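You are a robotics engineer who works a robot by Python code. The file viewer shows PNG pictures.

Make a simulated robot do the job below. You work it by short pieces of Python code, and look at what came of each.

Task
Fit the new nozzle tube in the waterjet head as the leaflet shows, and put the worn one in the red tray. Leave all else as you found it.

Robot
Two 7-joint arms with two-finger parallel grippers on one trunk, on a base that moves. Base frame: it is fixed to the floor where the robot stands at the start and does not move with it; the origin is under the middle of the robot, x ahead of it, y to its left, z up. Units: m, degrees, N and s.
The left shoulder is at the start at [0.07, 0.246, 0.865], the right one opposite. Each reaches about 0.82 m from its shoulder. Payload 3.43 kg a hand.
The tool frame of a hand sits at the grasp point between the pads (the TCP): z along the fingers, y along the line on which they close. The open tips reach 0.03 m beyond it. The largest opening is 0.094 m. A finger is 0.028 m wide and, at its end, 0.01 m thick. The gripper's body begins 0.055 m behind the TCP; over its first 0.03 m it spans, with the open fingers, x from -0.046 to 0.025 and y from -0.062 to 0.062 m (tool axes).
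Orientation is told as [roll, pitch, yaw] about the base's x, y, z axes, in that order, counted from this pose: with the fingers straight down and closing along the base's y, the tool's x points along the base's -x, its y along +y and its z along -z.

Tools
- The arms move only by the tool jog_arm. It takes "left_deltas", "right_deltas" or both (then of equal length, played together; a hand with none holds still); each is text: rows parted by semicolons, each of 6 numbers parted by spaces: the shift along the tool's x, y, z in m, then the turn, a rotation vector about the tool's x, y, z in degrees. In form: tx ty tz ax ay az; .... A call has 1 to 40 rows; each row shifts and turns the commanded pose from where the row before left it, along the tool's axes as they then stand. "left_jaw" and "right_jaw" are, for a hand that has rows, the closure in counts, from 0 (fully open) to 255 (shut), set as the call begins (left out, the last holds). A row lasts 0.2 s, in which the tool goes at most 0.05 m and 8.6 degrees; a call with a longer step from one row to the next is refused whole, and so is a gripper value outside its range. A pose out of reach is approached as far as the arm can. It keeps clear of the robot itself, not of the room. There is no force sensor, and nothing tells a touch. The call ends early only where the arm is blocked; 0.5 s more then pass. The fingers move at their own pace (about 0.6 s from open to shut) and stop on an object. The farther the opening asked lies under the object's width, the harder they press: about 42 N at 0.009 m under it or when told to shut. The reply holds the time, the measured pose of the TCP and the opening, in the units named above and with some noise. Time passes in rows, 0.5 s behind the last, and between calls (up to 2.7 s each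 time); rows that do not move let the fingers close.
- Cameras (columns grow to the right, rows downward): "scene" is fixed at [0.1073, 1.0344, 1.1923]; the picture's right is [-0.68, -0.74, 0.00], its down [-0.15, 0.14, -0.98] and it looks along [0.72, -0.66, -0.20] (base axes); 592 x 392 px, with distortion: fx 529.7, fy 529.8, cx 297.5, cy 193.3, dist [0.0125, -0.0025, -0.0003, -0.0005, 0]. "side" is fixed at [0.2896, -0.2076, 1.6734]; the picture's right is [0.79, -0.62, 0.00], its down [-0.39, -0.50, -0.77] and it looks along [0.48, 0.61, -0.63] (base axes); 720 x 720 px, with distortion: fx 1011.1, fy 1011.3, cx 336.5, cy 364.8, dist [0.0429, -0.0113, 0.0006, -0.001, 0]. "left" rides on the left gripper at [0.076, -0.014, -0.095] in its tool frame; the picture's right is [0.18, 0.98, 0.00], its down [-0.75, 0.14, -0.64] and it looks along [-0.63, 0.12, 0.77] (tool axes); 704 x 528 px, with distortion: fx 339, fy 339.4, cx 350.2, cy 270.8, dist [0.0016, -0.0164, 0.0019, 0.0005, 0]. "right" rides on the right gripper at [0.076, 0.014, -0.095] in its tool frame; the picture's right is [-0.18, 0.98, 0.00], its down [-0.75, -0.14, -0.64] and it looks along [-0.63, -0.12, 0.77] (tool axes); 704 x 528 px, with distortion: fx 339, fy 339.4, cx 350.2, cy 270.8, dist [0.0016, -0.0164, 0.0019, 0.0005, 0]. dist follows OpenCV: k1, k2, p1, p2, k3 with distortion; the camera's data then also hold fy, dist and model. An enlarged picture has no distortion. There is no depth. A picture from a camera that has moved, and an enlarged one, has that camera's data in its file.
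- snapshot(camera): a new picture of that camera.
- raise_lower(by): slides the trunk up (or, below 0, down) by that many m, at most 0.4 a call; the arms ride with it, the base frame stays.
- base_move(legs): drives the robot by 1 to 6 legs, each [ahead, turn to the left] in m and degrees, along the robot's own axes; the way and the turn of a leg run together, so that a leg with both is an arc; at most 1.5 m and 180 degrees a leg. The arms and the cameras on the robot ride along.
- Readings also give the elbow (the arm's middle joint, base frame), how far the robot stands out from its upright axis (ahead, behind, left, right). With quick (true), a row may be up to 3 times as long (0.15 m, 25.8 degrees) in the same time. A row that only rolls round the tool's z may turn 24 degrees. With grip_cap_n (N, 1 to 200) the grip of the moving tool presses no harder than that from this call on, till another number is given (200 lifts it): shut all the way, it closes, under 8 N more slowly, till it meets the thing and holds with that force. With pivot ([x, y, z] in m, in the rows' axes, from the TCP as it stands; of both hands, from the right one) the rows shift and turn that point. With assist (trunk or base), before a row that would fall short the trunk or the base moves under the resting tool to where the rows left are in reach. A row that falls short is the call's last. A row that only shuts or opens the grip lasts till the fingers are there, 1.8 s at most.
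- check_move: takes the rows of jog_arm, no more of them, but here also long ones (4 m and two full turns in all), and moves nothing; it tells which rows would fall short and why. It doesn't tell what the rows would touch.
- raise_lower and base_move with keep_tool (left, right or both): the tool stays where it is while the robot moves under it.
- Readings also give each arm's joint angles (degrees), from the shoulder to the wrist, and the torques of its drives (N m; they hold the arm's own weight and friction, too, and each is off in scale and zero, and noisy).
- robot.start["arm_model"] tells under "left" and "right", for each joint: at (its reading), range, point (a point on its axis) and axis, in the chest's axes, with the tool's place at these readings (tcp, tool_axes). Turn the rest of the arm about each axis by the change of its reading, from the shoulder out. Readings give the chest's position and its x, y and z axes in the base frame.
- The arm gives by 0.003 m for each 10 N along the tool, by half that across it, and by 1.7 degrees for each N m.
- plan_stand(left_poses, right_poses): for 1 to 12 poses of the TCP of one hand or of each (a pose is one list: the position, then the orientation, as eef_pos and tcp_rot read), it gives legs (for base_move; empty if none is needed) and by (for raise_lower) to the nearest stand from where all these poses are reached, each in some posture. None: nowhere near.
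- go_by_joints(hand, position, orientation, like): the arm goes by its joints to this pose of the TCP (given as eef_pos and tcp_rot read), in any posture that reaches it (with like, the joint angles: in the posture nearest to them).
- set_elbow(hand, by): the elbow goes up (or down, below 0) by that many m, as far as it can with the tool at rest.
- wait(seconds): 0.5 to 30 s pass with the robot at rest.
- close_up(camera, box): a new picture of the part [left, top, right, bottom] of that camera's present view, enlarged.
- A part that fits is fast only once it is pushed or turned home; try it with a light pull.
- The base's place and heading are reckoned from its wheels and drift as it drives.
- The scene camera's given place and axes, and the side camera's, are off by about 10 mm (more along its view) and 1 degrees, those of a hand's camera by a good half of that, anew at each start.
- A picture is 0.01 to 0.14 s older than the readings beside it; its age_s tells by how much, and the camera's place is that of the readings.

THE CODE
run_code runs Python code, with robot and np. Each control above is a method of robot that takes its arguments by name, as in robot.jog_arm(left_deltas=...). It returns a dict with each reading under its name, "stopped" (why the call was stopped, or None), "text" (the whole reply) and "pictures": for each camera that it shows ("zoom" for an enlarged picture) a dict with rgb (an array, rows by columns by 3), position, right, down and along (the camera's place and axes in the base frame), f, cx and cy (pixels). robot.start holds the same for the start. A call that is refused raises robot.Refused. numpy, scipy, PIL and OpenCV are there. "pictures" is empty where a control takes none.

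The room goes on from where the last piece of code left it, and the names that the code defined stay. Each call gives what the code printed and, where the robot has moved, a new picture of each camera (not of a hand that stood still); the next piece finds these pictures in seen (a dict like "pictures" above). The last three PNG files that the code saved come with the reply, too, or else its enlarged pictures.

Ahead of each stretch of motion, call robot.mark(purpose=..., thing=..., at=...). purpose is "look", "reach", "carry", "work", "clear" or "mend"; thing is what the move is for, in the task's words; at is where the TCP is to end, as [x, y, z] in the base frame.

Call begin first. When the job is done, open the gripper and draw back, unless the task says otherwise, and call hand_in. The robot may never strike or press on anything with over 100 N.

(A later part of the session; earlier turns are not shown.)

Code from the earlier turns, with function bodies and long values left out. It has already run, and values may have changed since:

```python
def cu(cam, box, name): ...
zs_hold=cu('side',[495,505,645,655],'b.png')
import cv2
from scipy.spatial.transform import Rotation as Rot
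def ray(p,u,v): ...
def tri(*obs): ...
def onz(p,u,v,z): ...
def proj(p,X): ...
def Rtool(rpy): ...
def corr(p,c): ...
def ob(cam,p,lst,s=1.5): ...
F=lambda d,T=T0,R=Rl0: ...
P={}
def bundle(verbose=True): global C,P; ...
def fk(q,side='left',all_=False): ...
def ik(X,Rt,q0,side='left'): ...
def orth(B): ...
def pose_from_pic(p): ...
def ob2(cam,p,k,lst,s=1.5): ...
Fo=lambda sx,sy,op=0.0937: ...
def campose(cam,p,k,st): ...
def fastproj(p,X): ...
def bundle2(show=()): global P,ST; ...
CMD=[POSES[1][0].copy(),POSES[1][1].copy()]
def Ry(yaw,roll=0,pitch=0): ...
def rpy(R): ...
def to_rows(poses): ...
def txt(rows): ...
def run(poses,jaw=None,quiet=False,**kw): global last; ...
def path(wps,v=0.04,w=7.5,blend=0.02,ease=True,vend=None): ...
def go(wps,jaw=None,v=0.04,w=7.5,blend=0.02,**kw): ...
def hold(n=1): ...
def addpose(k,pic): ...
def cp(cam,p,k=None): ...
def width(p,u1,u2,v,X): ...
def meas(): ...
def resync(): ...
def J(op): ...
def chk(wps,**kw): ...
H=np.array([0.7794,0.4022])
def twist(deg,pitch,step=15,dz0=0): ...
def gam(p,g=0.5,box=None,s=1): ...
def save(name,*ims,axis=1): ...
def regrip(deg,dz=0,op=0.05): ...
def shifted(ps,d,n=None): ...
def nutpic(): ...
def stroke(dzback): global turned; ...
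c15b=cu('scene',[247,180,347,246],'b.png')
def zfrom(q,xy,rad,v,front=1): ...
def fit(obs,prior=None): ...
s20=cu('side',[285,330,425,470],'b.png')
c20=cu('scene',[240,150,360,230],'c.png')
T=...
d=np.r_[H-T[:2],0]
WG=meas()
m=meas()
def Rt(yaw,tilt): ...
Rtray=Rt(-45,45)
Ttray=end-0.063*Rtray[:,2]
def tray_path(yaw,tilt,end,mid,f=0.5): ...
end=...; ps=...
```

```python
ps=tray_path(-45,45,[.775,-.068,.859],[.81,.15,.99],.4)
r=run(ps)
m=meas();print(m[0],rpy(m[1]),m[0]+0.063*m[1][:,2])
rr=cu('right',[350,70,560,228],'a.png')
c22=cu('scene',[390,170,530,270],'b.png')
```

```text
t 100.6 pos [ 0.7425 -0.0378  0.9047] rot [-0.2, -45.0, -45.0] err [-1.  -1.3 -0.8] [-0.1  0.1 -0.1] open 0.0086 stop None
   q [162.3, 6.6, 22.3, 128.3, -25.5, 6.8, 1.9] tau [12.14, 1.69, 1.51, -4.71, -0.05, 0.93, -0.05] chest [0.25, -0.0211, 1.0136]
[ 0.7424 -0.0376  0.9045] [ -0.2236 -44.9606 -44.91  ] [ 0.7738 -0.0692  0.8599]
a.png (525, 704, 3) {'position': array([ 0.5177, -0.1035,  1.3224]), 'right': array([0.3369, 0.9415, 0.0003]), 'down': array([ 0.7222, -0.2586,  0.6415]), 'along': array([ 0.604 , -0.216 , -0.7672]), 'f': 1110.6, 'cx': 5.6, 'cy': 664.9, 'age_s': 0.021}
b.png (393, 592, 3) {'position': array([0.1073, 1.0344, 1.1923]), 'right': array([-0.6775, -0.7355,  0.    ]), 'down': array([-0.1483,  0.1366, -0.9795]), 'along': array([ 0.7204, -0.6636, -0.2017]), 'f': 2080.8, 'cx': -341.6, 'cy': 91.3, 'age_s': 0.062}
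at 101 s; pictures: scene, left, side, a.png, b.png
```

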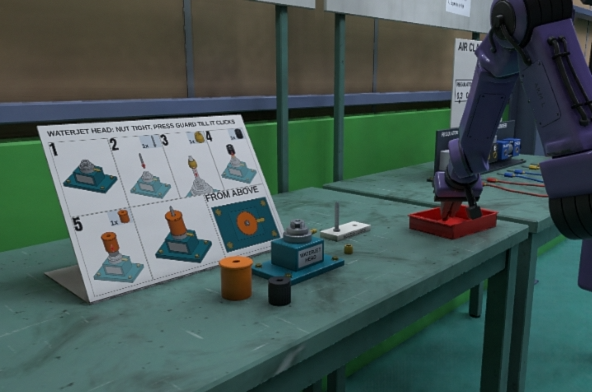

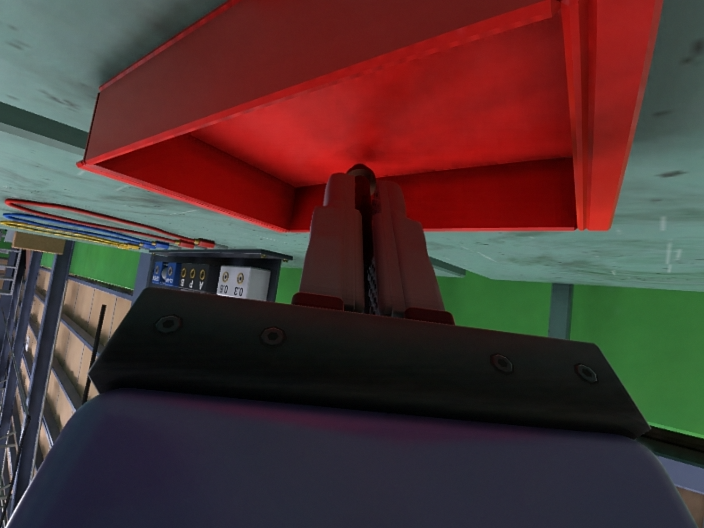

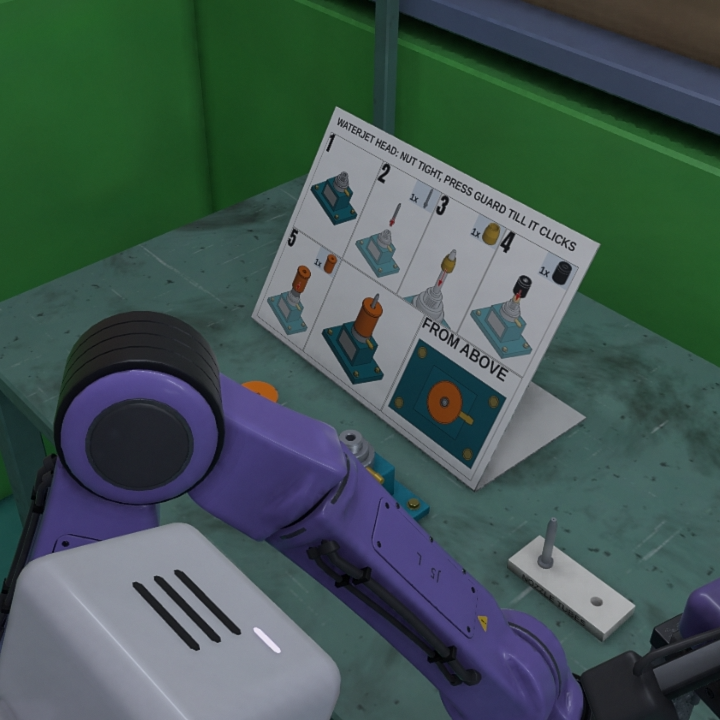

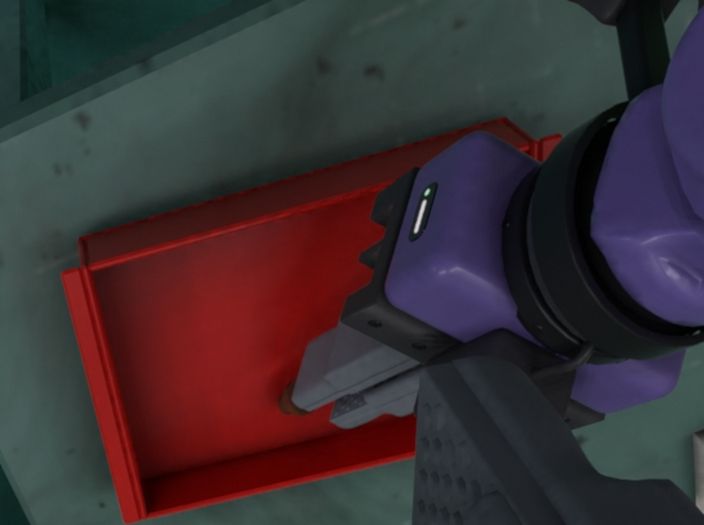

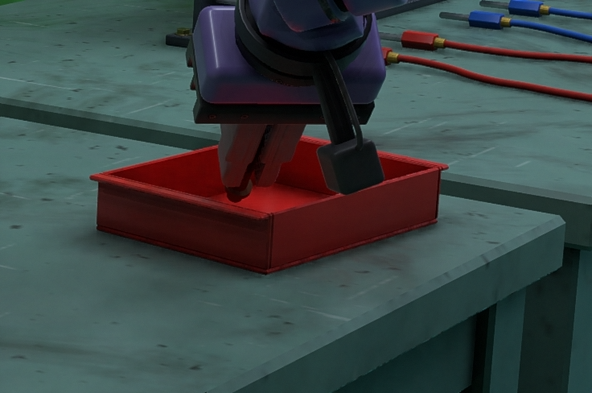

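```python
r=run([(CMD[0]-[0,0,0.0012],CMD[1])])
robot.mark(purpose='clear',thing='worn nozzle tube',at=[0.745,-0.02,0.95])
r=run(hold(3),jaw=J(0.034))
lt=cu('left',[150,0,650,300],'a.png')
N=P['ntip'][:2].copy();print(P['ntip'])
Rc=Ry(0.2,-0.2,-0.1)
ps=path([(CMD[0]+[0.008,0.012,0.045],None),([0.83,0.11,0.985],Rt(-18,15)),([N[0],N[1],0.98],Rc),([N[0],N[1],0.9195],None)],v=0.032,blend=0.015)
print(np.array([np.r_[p,p+0.03*r_[:,2]] for p,r_ in ps]))
print(robot.check_move(left_deltas=txt(to_rows(ps)))['text'])
```

```text
t 101.0 pos [ 0.7424 -0.0375  0.9043] rot [-0.2, -45.0, -45.0] err [-1.1 -1.  -0. ] [-0.1  0.1 -0.1] open 0.0086 stop None
   q [162.3, 6.6, 22.2, 128.4, -25.5, 6.8, 1.9] tau [12.22, 2.1, 1.81, -5.27, 0.05, 0.9, -0.04] chest [0.25, -0.021, 1.0136]
t 102.0 pos [ 0.7422 -0.0364  0.9041] rot [-0.2, -44.9, -44.9] err [-1.3  0.1 -0.2] [-0.   0.2 -0. ] open 0.034 stop None
   q [162.2, 6.6, 22.2, 128.3, -25.6, 6.8, 1.8] tau [12.8, 2.0, 1.66, -4.67, 0.01, 0.74, -0.01] chest [0.2499, -0.021, 1.0136]
a.png (525, 704, 3) {'position': array([0.6471, 0.0385, 0.9174]), 'right': array([ 0.6036,  0.7861, -0.1331]), 'down': array([0.1589, 0.0449, 0.9863]), 'along': array([ 0.7812, -0.6165, -0.0978]), 'f': 462.6, 'cx': 278.8, 'cy': 400.1, 'age_s': 0.019}
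[0.8734 0.2006 0.9294]
[[ 0.7453 -0.0337  0.9147  0.7603 -0.0487  0.8935]
 [ 0.7493 -0.0278  0.9369  0.7643 -0.0428  0.9157]
 [ 0.7598 -0.0103  0.9531  0.7745 -0.0239  0.9308]
 [ 0.774   0.0141  0.9596  0.7878  0.0028  0.9355]
 [ 0.7883  0.0386  0.9661  0.8009  0.0296  0.9403]
 [ 0.8026  0.063   0.9725  0.8137  0.0564  0.9455]
 [ 0.8168  0.0874  0.979   0.8261  0.0831  0.9508]
 [ 0.8309  0.1124  0.9842  0.8382  0.1101  0.9552]
 [ 0.8444  0.1402  0.9833  0.8495  0.1388  0.9538]
 [ 0.8579  0.1682  0.9818  0.8606  0.1675  0.9519]
 [ 0.8705  0.1947  0.9786  0.871   0.1945  0.9486]
 [ 0.8734  0.2006  0.9537  0.8734  0.2005  0.9237]
 [ 0.8734  0.2006  0.9304  0.8734  0.2005  0.9004]
 [ 0.8734  0.2006  0.9195  0.8734  0.2005  0.8895]]
every row is in reach
at 102 s; pictures: scene, left, side, a.png
```

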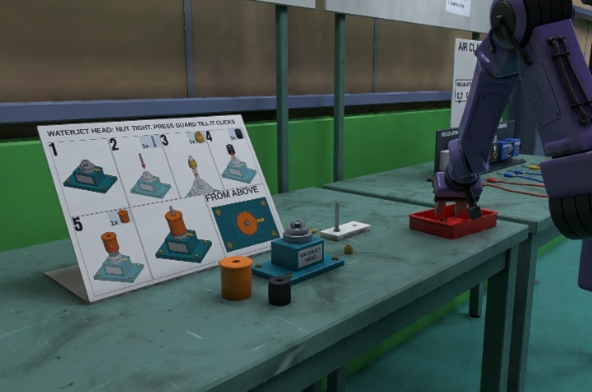

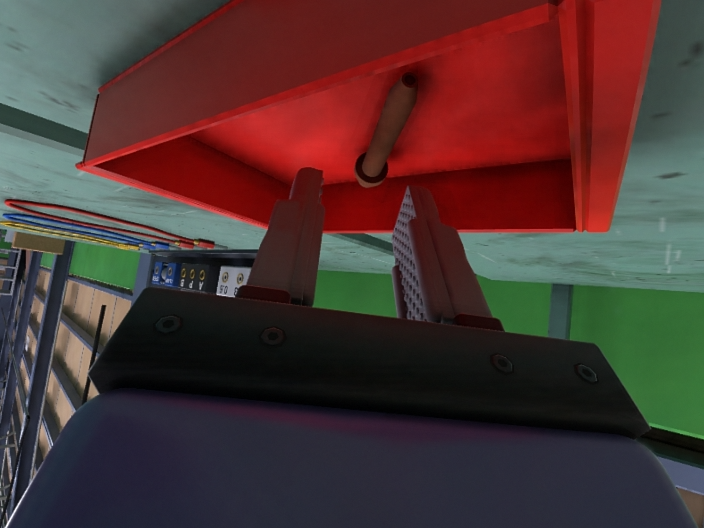

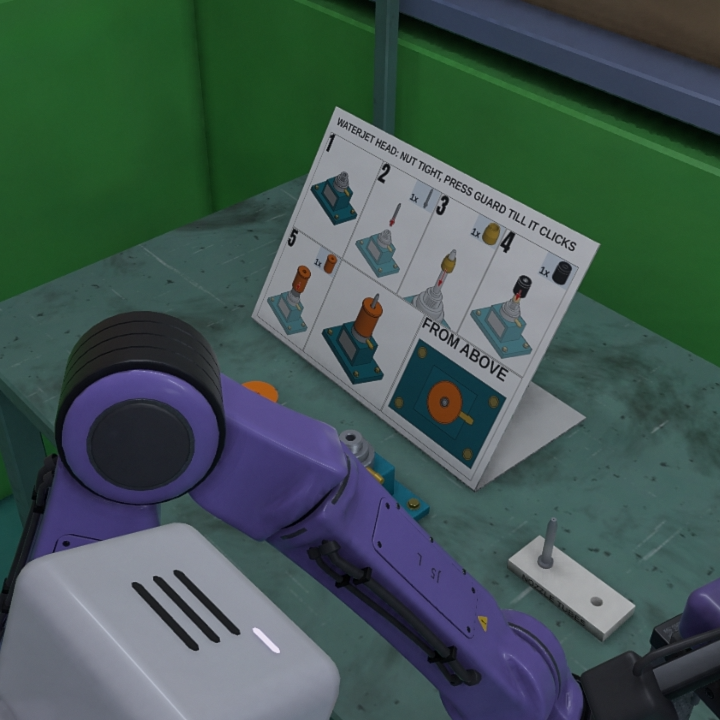

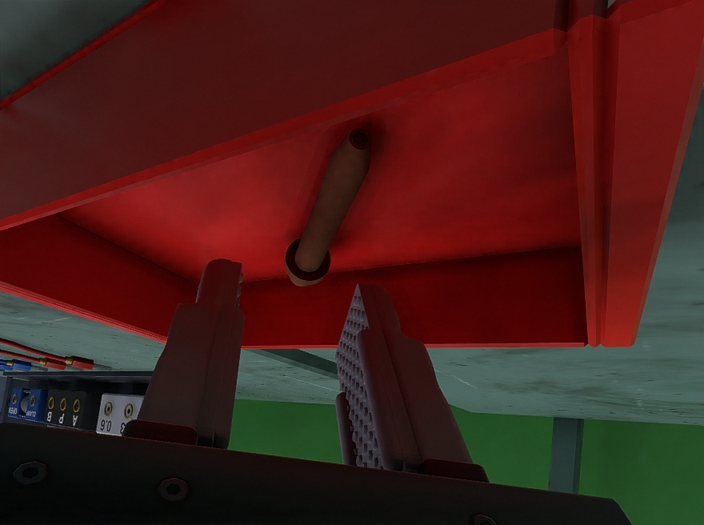

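```python
robot.mark(purpose='reach',thing='new nozzle tube',at=[N[0],N[1],0.9176])
r=go([(CMD[0]+[0.008,0.012,0.045],None),([0.83,0.11,0.985],Rt(-18,15)),([N[0],N[1],0.978],Rc),([N[0],N[1],0.968],None)],v=0.032,blend=0.012)
m=meas();print(m[0],rpy(m[1]))
d=np.r_[N-m[0][:2],0.9178-m[0][2]]
if r['stopped'] is None and np.abs(d[:2]).max()<0.004:
    r=go([(CMD[0]+d,None)],v=0.02)
    m=meas();print(m[0],rpy(m[1]))
l23=cu('left',[270,150,450,285],'a.png')
s23=cu('side',[490,450,630,590],'b.png')
c23=cu('scene',[280,165,400,245],'c.png')
```

```text
t 105.1 pos [0.873  0.2    0.9671] rot [-0.1, 0.0, -0.2] err [-0.4 -0.6 -0.9] [ 0.1  0.1 -0.4] open 0.034 stop None
   q [146.0, 13.1, 3.8, 74.0, 11.5, -86.1, 34.0] tau [18.62, -2.08, 1.84, -6.12, -0.05, 0.16, 0.08] chest [0.2497, -0.0211, 1.0137]
[0.873  0.2006 0.9671] [-0.0464  0.0612 -0.0861]
t 106.5 pos [0.8725 0.2004 0.9177] rot [0.0, 0.0, -0.2] err [-1.2 -0.2 -1. ] [ 0.2  0.1 -0.4] open 0.034 stop None
   q [143.0, 14.3, 4.1, 78.3, 6.6, -77.2, 31.9] tau [19.25, -1.72, 1.91, -5.72, -0.03, 0.2, -0.02] chest [0.2499, -0.0209, 1.014]
[0.8725 0.2006 0.9185] [ 0.0314 -0.0455 -0.1422]
a.png (525, 704, 3) {'position': array([0.7964, 0.1868, 1.0141]), 'right': array([-0.1813,  0.9834, -0.0002]), 'down': array([0.7526, 0.1389, 0.6436]), 'along': array([ 0.633 ,  0.1166, -0.7653]), 'f': 1316.3, 'cx': 313.9, 'cy': 469.5, 'age_s': 0.038}
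b.png (720, 720, 3) {'position': array([ 0.2896, -0.2076,  1.6734]), 'right': array([ 0.7882, -0.6155,  0.    ]), 'down': array([-0.3906, -0.5001, -0.7729]), 'along': array([ 0.4757,  0.6091, -0.6346]), 'f': 5215.1, 'cx': -789.5, 'cy': -437.6, 'age_s': 0.072}
c.png (393, 592, 3) {'position': array([0.1073, 1.0344, 1.1923]), 'right': array([-0.6775, -0.7355,  0.    ]), 'down': array([-0.1483,  0.1366, -0.9795]), 'along': array([ 0.7204, -0.6636, -0.2017]), 'f': 2600.4, 'cx': 87.3, 'cy': 138.7, 'age_s': 0.1}
at 107 s; pictures: scene, left, side, a.png, b.png, c.png
```

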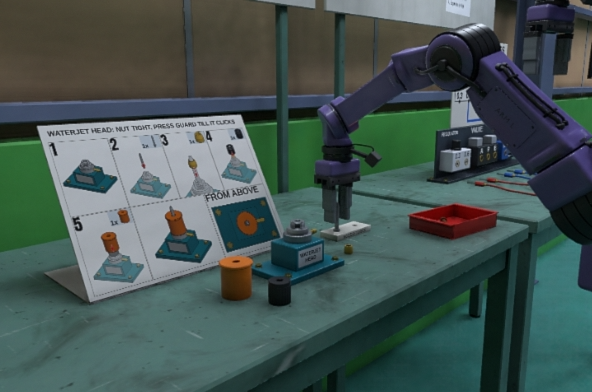

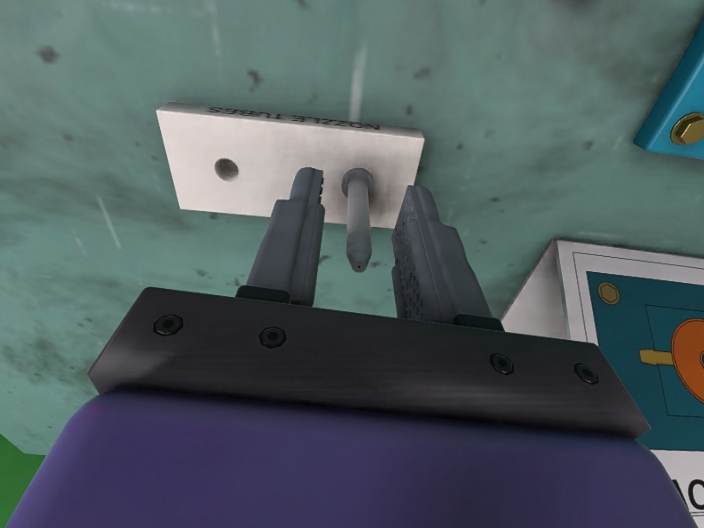

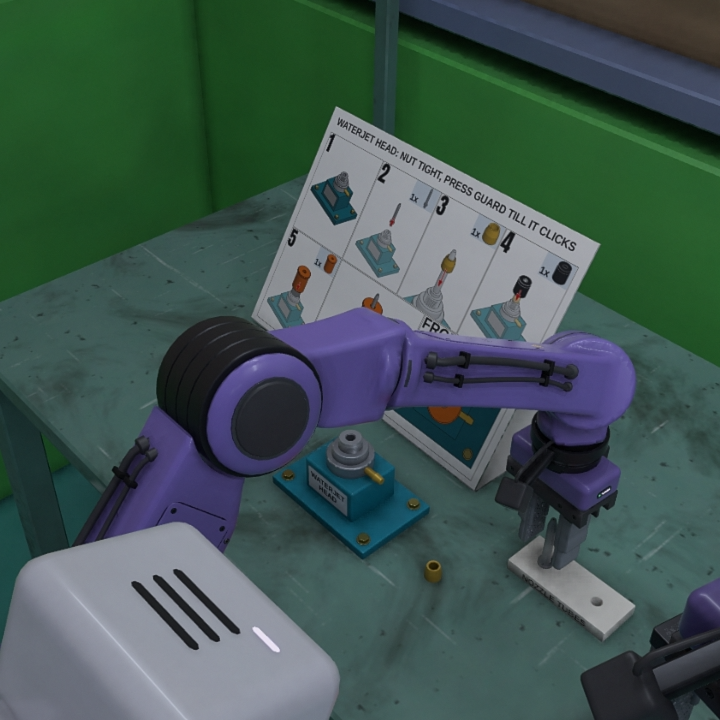

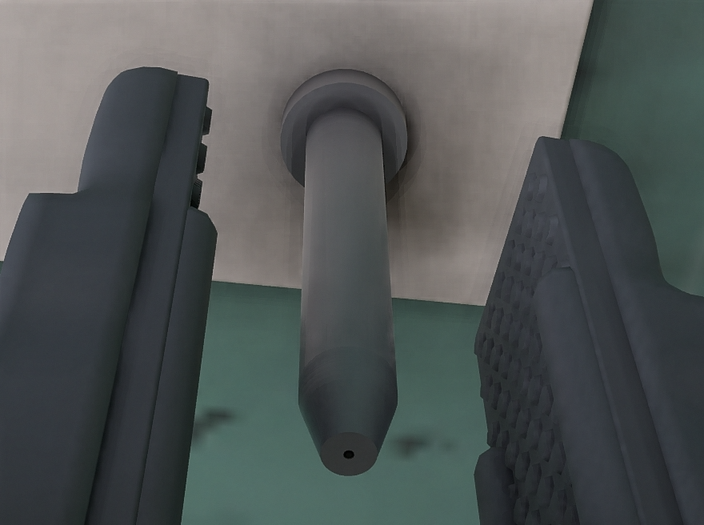

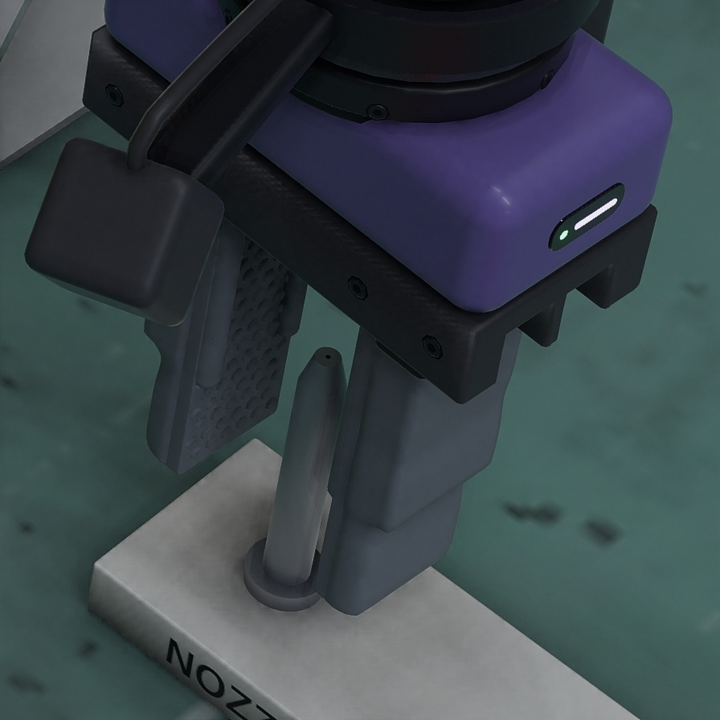

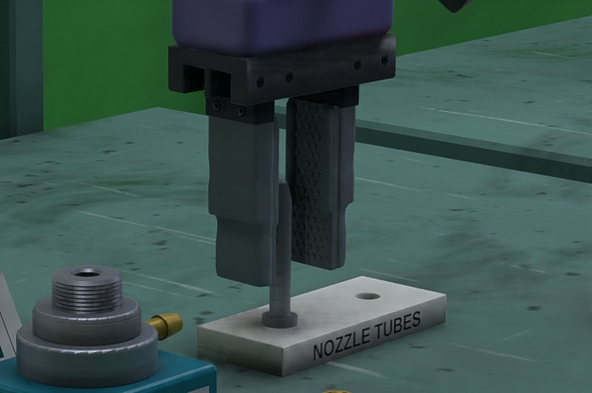

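```python
T,R=fit([('side',s23,[('Tw1',432,347),('Tw2',358,288),('Tw4',114,96)],1.5),('scene',c23,[('Tw4',260,82),('Tw3',290,77),('Tw2',358,66),('Tw1',385,61)],1.5),('left',l23,[('ntip',349,454)],2),('left',seen['left'],[('hole',227,169.5),('h2',156,111),('h4',179,208),('h1',424,137)],1)])
print(R.T@(P['ntip']-T))
```

```text
fit [0.8726 0.2012 0.9187] [ 0.0069 -0.0181 -0.1798] res [ 0.1  1.   0.4 -0.2  0.3 -0.4  0.   0.5 -0.2  0.5  0.6 -0.   0.5  0.1 -0.2  0.  -0.  -0.8  0.1 -0.7 -0.5 -0.1 -0.7 -0.1 -1.  -1.2  1.4  0.3  0.7  1.1]
[-0.0008 -0.0006 -0.0107]
at 107 s; pictures: none, as the robot has not moved
```

```python
r=run([(CMD[0]+[0.0006,-0.0005,0],CMD[1])]*6,jaw=255,grip_cap_n=25)
lnew0=cu('left',[270,150,450,285],'a.png')
robot.mark(purpose='carry',thing='new nozzle tube',at=[H[0],H[1],0.996])
r=go([(CMD[0]+[0,0,0.022],None)],v=0.008)
sh=cu('side',[495,505,645,655],'b.png')
dd=np.abs(cv2.GaussianBlur(sh['rgb'],(5,5),0).astype(float)-cv2.GaussianBlur(zs_hold['rgb'],(5,5),0))[420:700,420:700].mean();print('holder diff',dd)
if dd<8:
    r=go([(CMD[0]+[-0.004,0.008,0.04],None),([0.82,0.31,1.035],None),([H[0]+0.0003,H[1]+0.0003,1.035],None),([H[0]+0.0003,H[1]+0.0003,1.012],None)],v=0.03,blend=0.015)
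    m=meas();print(m[0],rpy(m[1]))
    l24=cu('left',[270,100,450,235],'a.png')
    s24=cu('side',[290,370,410,490],'b.png')
    c24=cu('scene',[247,174,347,240],'c.png')
```

```text
t 108.9 pos [0.8738 0.1999 0.9176] rot [0.0, 0.0, -0.2] err [-0.5 -0.2 -1.1] [ 0.2  0.1 -0.4] open 0.0081 stop None
   q [142.8, 14.1, 4.1, 77.9, 6.6, -77.3, 31.9] tau [19.66, -1.29, 1.92, -5.65, 0.03, 0.17, 0.0] chest [0.2499, -0.021, 1.014]
a.png (525, 704, 3) {'position': array([0.7973, 0.1867, 1.0127]), 'right': array([-0.1815,  0.9834,  0.0005]), 'down': array([0.7531, 0.1387, 0.6431]), 'along': array([ 0.6323,  0.1171, -0.7657]), 'f': 1316.3, 'cx': 313.9, 'cy': 469.5, 'age_s': 0.048}
t 110.3 pos [0.874  0.1991 0.939 ] rot [0.0, 0.0, -0.2] err [-0.3 -1.  -1.7] [ 0.2  0.1 -0.4] open 0.0081 stop None
   q [144.3, 14.0, 4.3, 76.4, 8.3, -81.0, 33.0] tau [20.28, -2.06, 2.03, -6.32, 0.15, 0.05, 0.06] chest [0.2501, -0.0209, 1.014]
b.png (720, 720, 3) {'position': array([ 0.2896, -0.2076,  1.6734]), 'right': array([ 0.7882, -0.6155,  0.    ]), 'down': array([-0.3906, -0.5001, -0.7729]), 'along': array([ 0.4757,  0.6091, -0.6346]), 'f': 4872.1, 'cx': -760.8, 'cy': -672.0, 'age_s': 0.088}
holder diff 20.10295918367347
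at 110 s; pictures: scene, left, side, a.png, b.png
```

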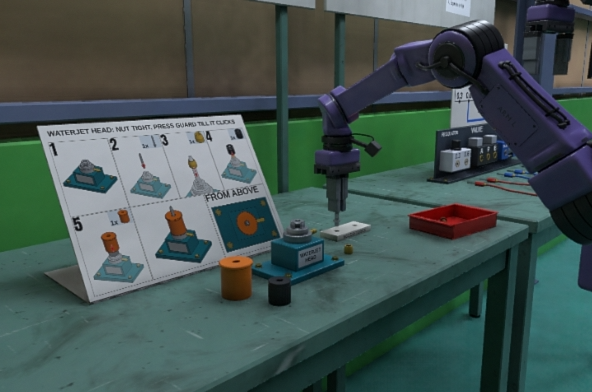

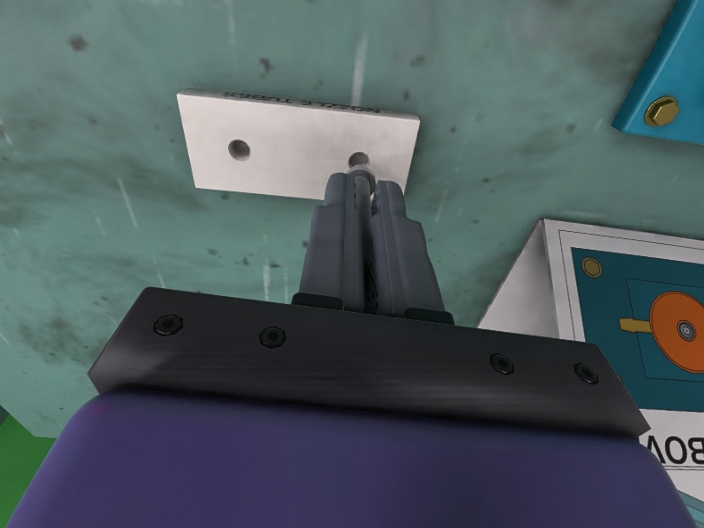

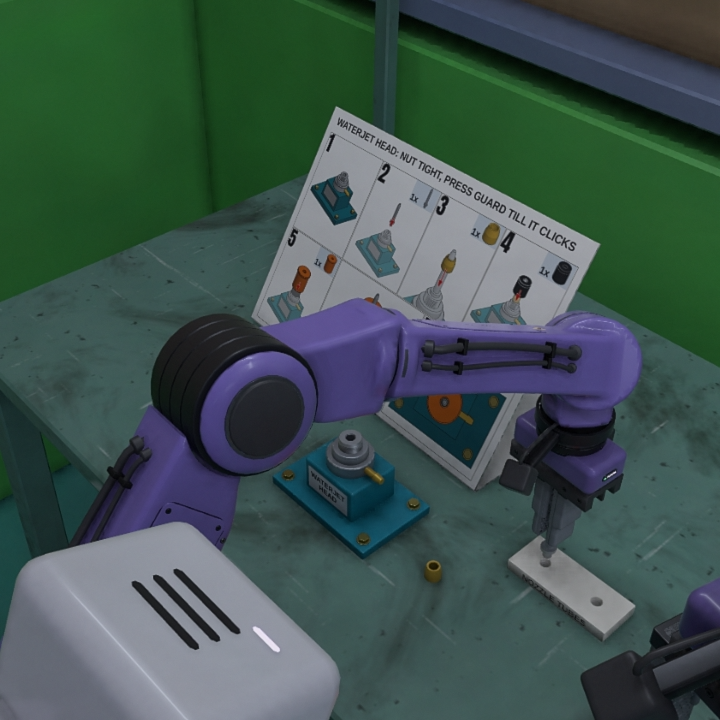

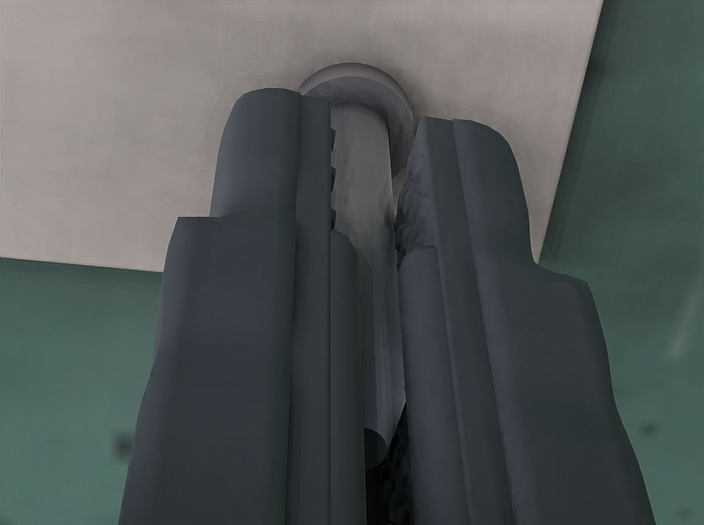

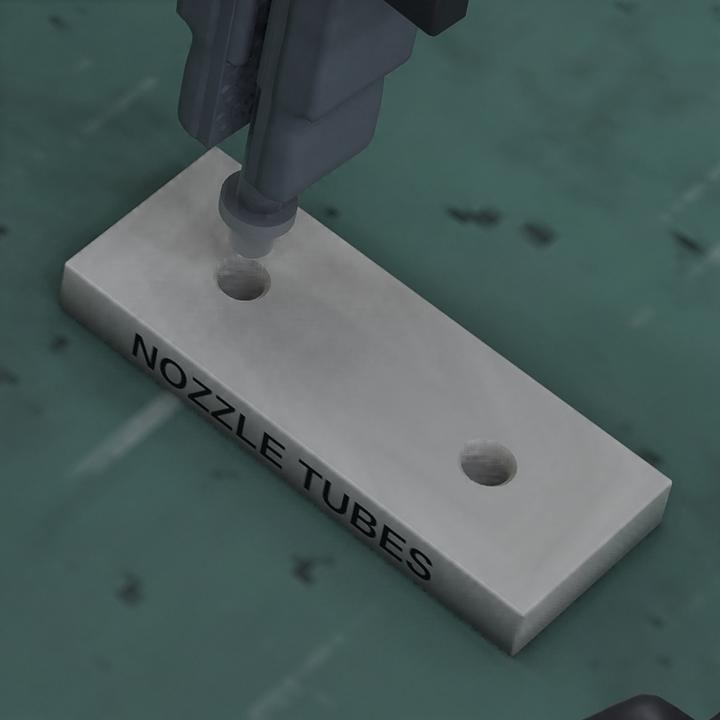

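```python
r=go([(CMD[0]+[-0.004,0.008,0.04],None),([0.82,0.31,1.035],None),([H[0]+0.0003,H[1]+0.0003,1.035],None),([H[0]+0.0003,H[1]+0.0003,1.012],None)],v=0.03,blend=0.015)
m=meas();print(m[0],rpy(m[1]))
l24=cu('left',[270,100,450,235],'a.png')
s24=cu('side',[290,370,410,490],'b.png')
c24=cu('scene',[247,174,347,240],'c.png')
```

```text
t 113.2 pos [0.7792 0.4023 1.0112] rot [-0.1, 0.0, -0.2] err [-0.5 -0.2 -0.8] [ 0.1  0.1 -0.4] open 0.0081 stop None
   q [169.2, 26.8, -18.3, 85.8, 4.7, -90.0, 16.8] tau [12.41, -6.65, 2.84, -5.59, -0.07, 0.17, -0.02] chest [0.2501, -0.0208, 1.0136]
[0.7793 0.4024 1.0113] [-0.06    0.0504 -0.1066]
a.png (525, 704, 3) {'position': array([0.7035, 0.3885, 1.1065]), 'right': array([-0.1825,  0.9832, -0.001 ]), 'down': array([0.7546, 0.1408, 0.6409]), 'along': array([ 0.6303,  0.1163, -0.7676]), 'f': 1312.0, 'cx': 314.2, 'cy': 663.1, 'age_s': 0.017}
b.png (720, 720, 3) {'position': array([ 0.2896, -0.2076,  1.6734]), 'right': array([ 0.7882, -0.6155,  0.    ]), 'down': array([-0.3906, -0.5001, -0.7729]), 'along': array([ 0.4757,  0.6091, -0.6346]), 'f': 6069.4, 'cx': 278.9, 'cy': -31.1, 'age_s': 0.084}
c.png (393, 592, 3) {'position': array([0.1073, 1.0344, 1.1923]), 'right': array([-0.6775, -0.7355,  0.    ]), 'down': array([-0.1483,  0.1366, -0.9795]), 'along': array([ 0.7204, -0.6636, -0.2017]), 'f': 3138.2, 'cx': 298.8, 'cy': 115.1, 'age_s': 0.112}
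at 113 s; pictures: scene, left, side, a.png, b.png, c.png
```

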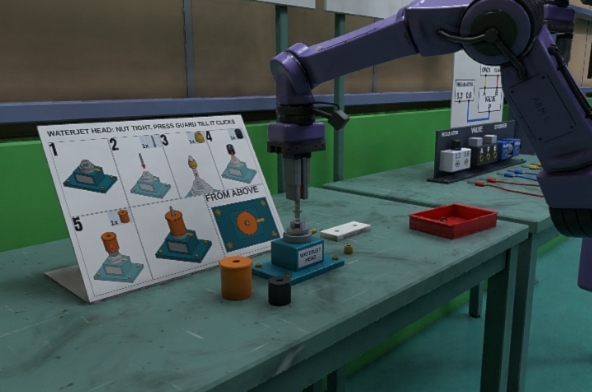

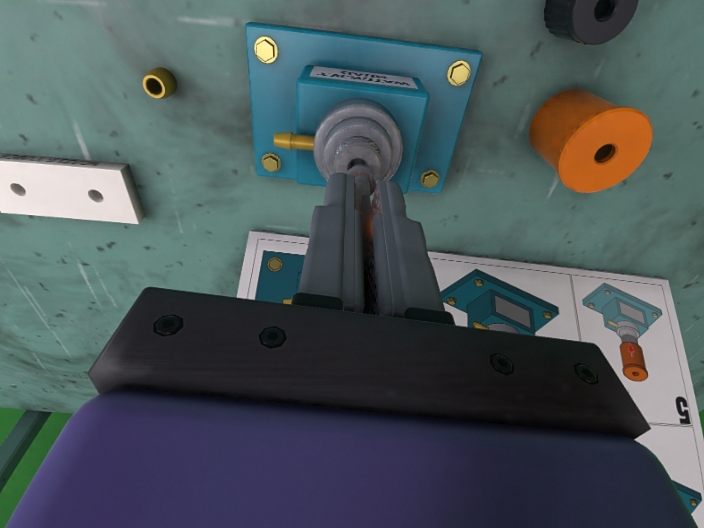

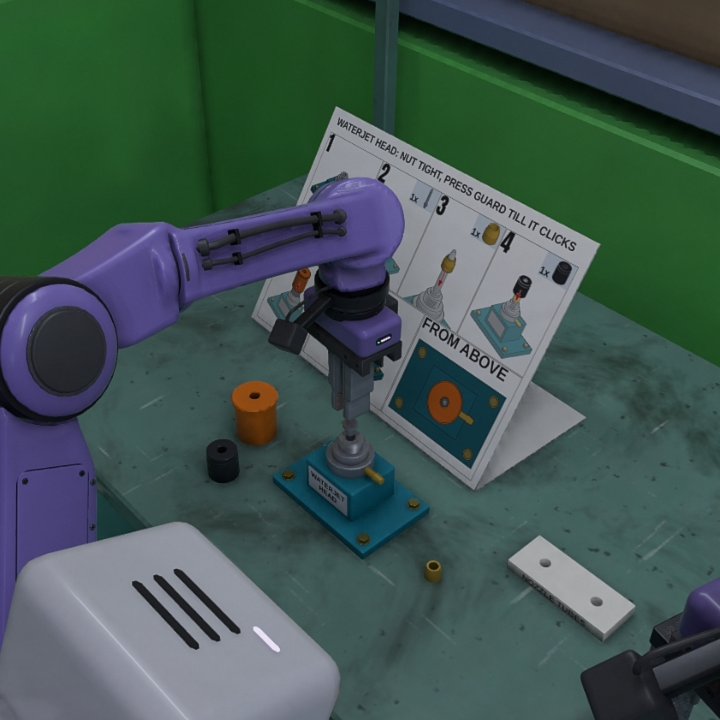

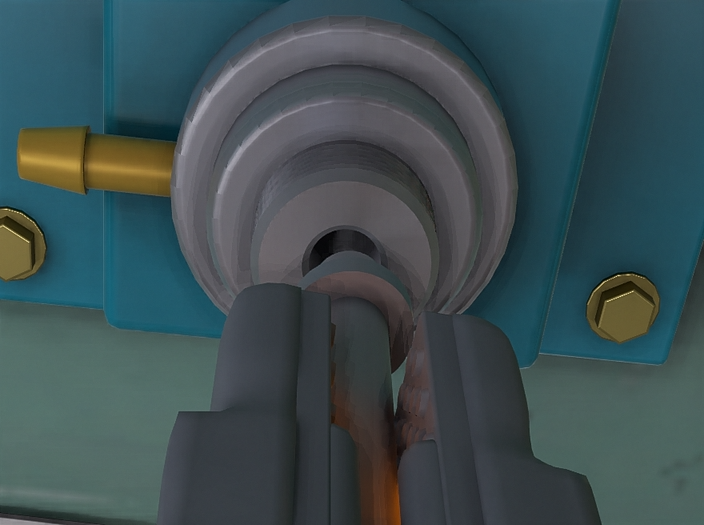

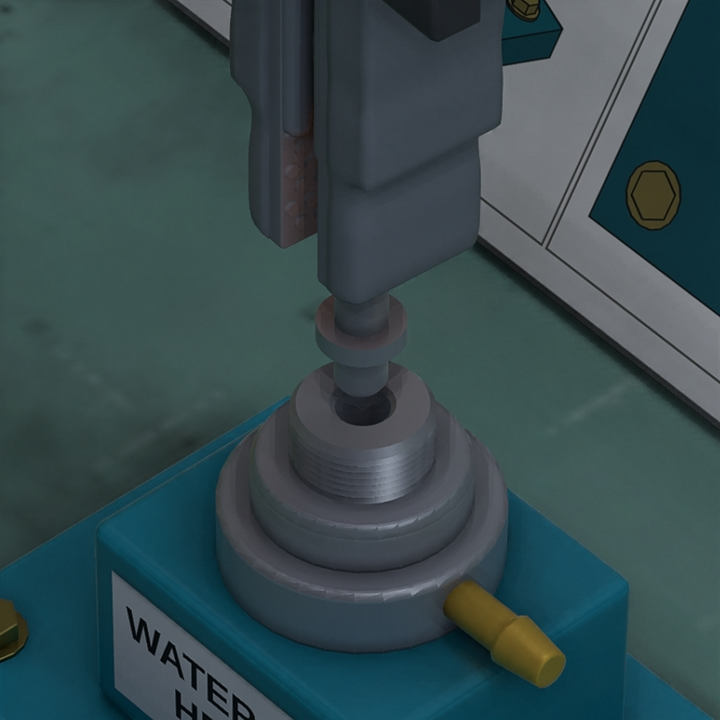

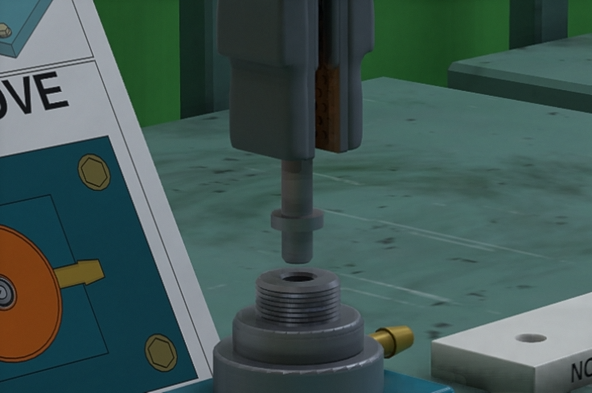

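```python
q=cp('scene',c24);zc=zfrom(q,H,0.008,231);print(zc,zfrom(cp('scene',c15b),H,0.008,248))
dz=zc-0.9419
p0=CMD[0]+[-0.0001,-0.0007,0]
r=run([(p0-[0,0,z],CMD[1]) for z in (0.001,0.003,0.0055,0.008,0.011,0.014,dz+0.0002,dz+0.0012)])
m=meas();print(m[0],rpy(m[1]))
l25=cu('left',[270,130,450,265],'a.png')
s25=cu('side',[290,370,410,490],'b.png')
c25=cu('scene',[247,174,347,240],'c.png')
```

```text
0.9580712309420157 0.9418772234178714
t 115.1 pos [0.7799 0.4013 0.9955] rot [0.2, -0.1, -0.2] err [ 0.3 -0.5  0.9] [ 0.4 -0.  -0.4] open 0.0081 stop None
   q [168.7, 27.0, -18.5, 87.8, 2.8, -86.5, 16.0] tau [10.63, -6.46, 3.57, -4.18, 0.79, 0.18, 0.02] chest [0.2496, -0.0207, 1.0137]
[0.7793 0.4014 0.9955] [ 0.2159 -0.0806 -0.1541]
a.png (525, 704, 3) {'position': array([0.7026, 0.3873, 1.0903]), 'right': array([-0.1809,  0.9835,  0.0028]), 'down': array([0.753 , 0.1367, 0.6436]), 'along': array([ 0.6327,  0.1186, -0.7653]), 'f': 1315.4, 'cx': 314.1, 'cy': 547.3, 'age_s': 0.025}
b.png (720, 720, 3) {'position': array([ 0.2896, -0.2076,  1.6734]), 'right': array([ 0.7882, -0.6155,  0.    ]), 'down': array([-0.3906, -0.5001, -0.7729]), 'along': array([ 0.4757,  0.6091, -0.6346]), 'f': 6069.4, 'cx': 278.9, 'cy': -31.1, 'age_s': 0.059}
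c.png (393, 592, 3) {'position': array([0.1073, 1.0344, 1.1923]), 'right': array([-0.6775, -0.7355,  0.    ]), 'down': array([-0.1483,  0.1366, -0.9795]), 'along': array([ 0.7204, -0.6636, -0.2017]), 'f': 3138.2, 'cx': 298.8, 'cy': 115.1, 'age_s': 0.087}
at 115 s; pictures: scene, left, side, a.png, b.png, c.png
```

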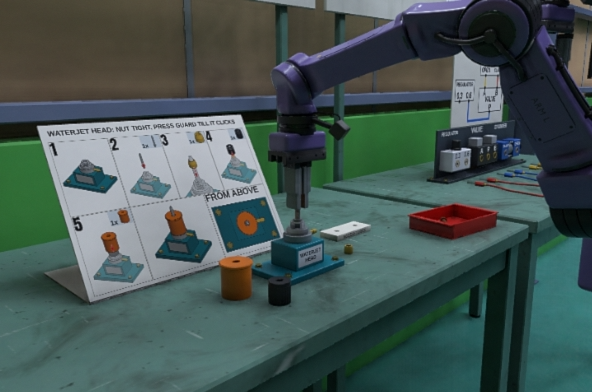

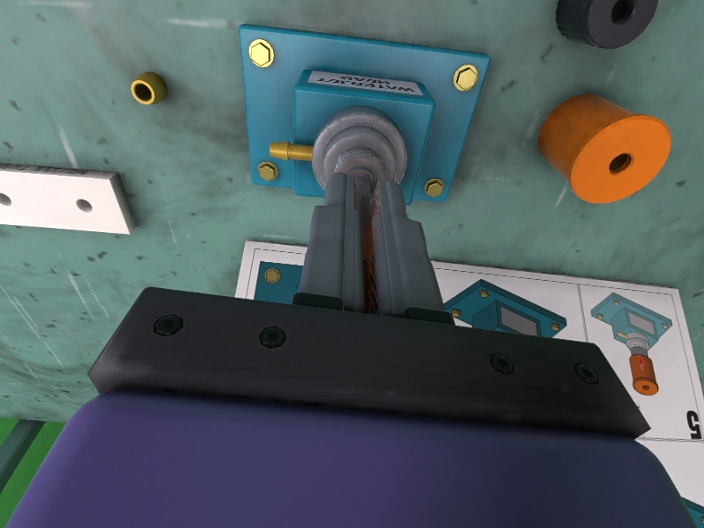

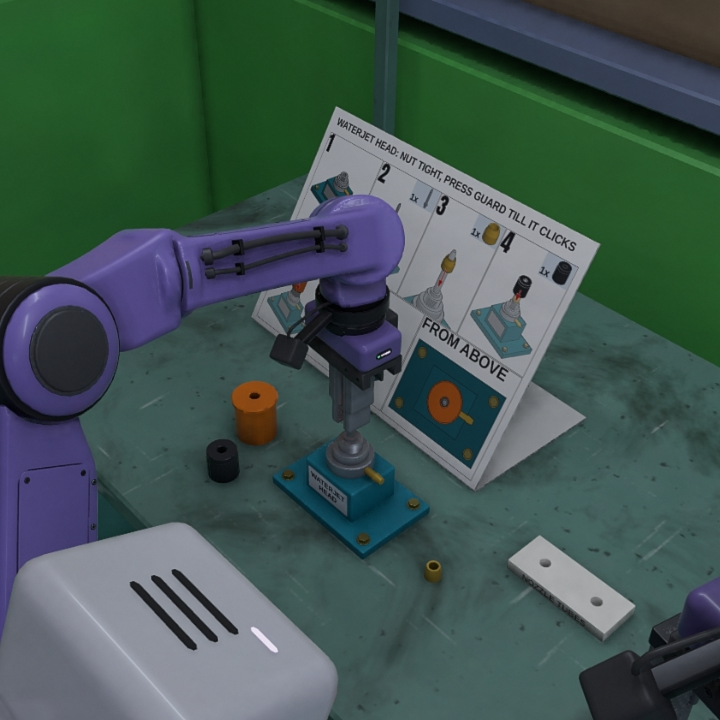

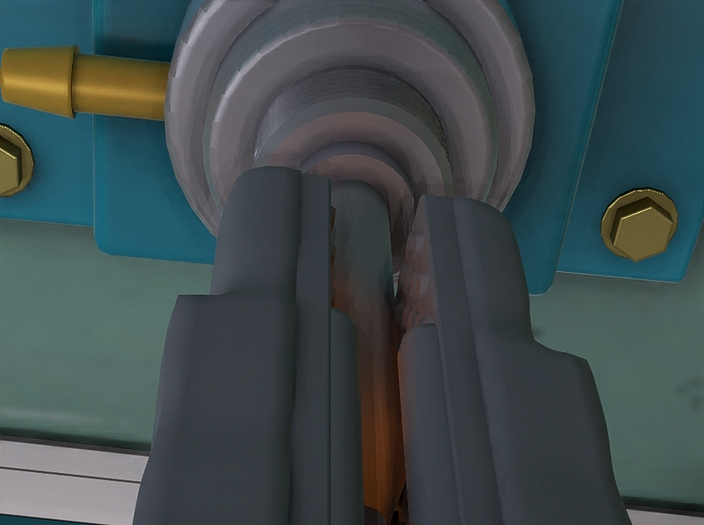

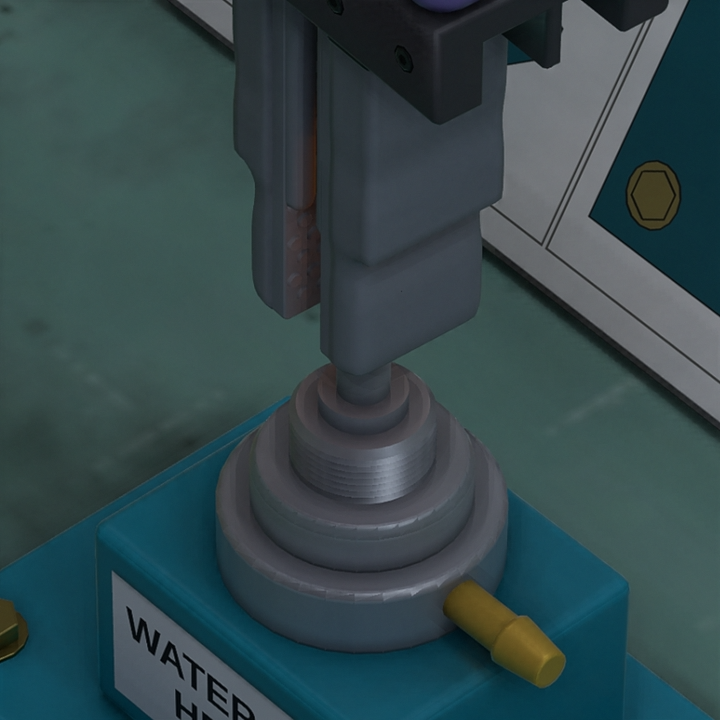

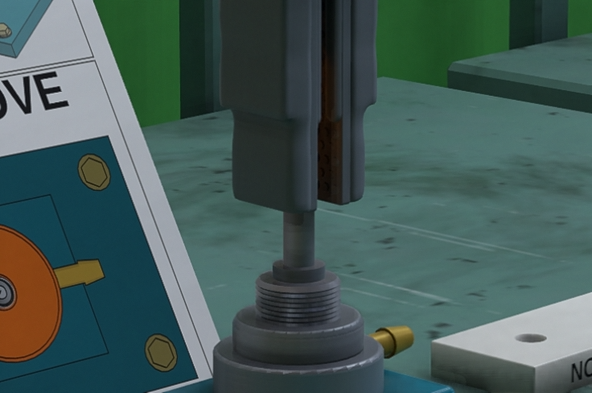

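```python
robot.mark(purpose='clear',thing='new nozzle tube',at=[H[0],H[1],1.054])
r=run(hold(1),jaw=J(0.034))
lco=cu('left',[100,50,220,140],'a.png')
sco=cu('side',[375,510,495,630],'b.png')
cco=cu('scene',[280,180,380,260],'c.png')
```

```text
t 115.6 pos [0.7793 0.3998 0.9944] rot [-0.1, 0.3, -0.1] err [-0.3 -2.  -0.2] [ 0.1  0.4 -0.3] open 0.0344 stop None
   q [168.6, 27.2, -18.5, 87.7, 3.2, -86.9, 16.0] tau [12.17, -6.21, 2.82, -6.14, 0.14, 0.02, 0.02] chest [0.25, -0.0209, 1.0136]
a.png (525, 704, 3) {'position': array([0.7036, 0.3882, 1.0894]), 'right': array([-0.1792,  0.9839, -0.0011]), 'down': array([0.7573, 0.1387, 0.6382]), 'along': array([ 0.628 ,  0.1135, -0.7699]), 'f': 1891.9, 'cx': 1427.9, 'cy': 1257.0, 'age_s': 0.044}
b.png (720, 720, 3) {'position': array([ 0.2896, -0.2076,  1.6734]), 'right': array([ 0.7882, -0.6155,  0.    ]), 'down': array([-0.3906, -0.5001, -0.7729]), 'along': array([ 0.4757,  0.6091, -0.6346]), 'f': 6073.7, 'cx': -231.0, 'cy': -868.9, 'age_s': 0.078}
c.png (393, 592, 3) {'position': array([0.1073, 1.0344, 1.1923]), 'right': array([-0.6775, -0.7355,  0.    ]), 'down': array([-0.1483,  0.1366, -0.9795]), 'along': array([ 0.7204, -0.6636, -0.2017]), 'f': 2600.4, 'cx': 136.3, 'cy': 65.2, 'age_s': 0.106}
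at 116 s; pictures: scene, left, side, a.png, b.png, c.png
```

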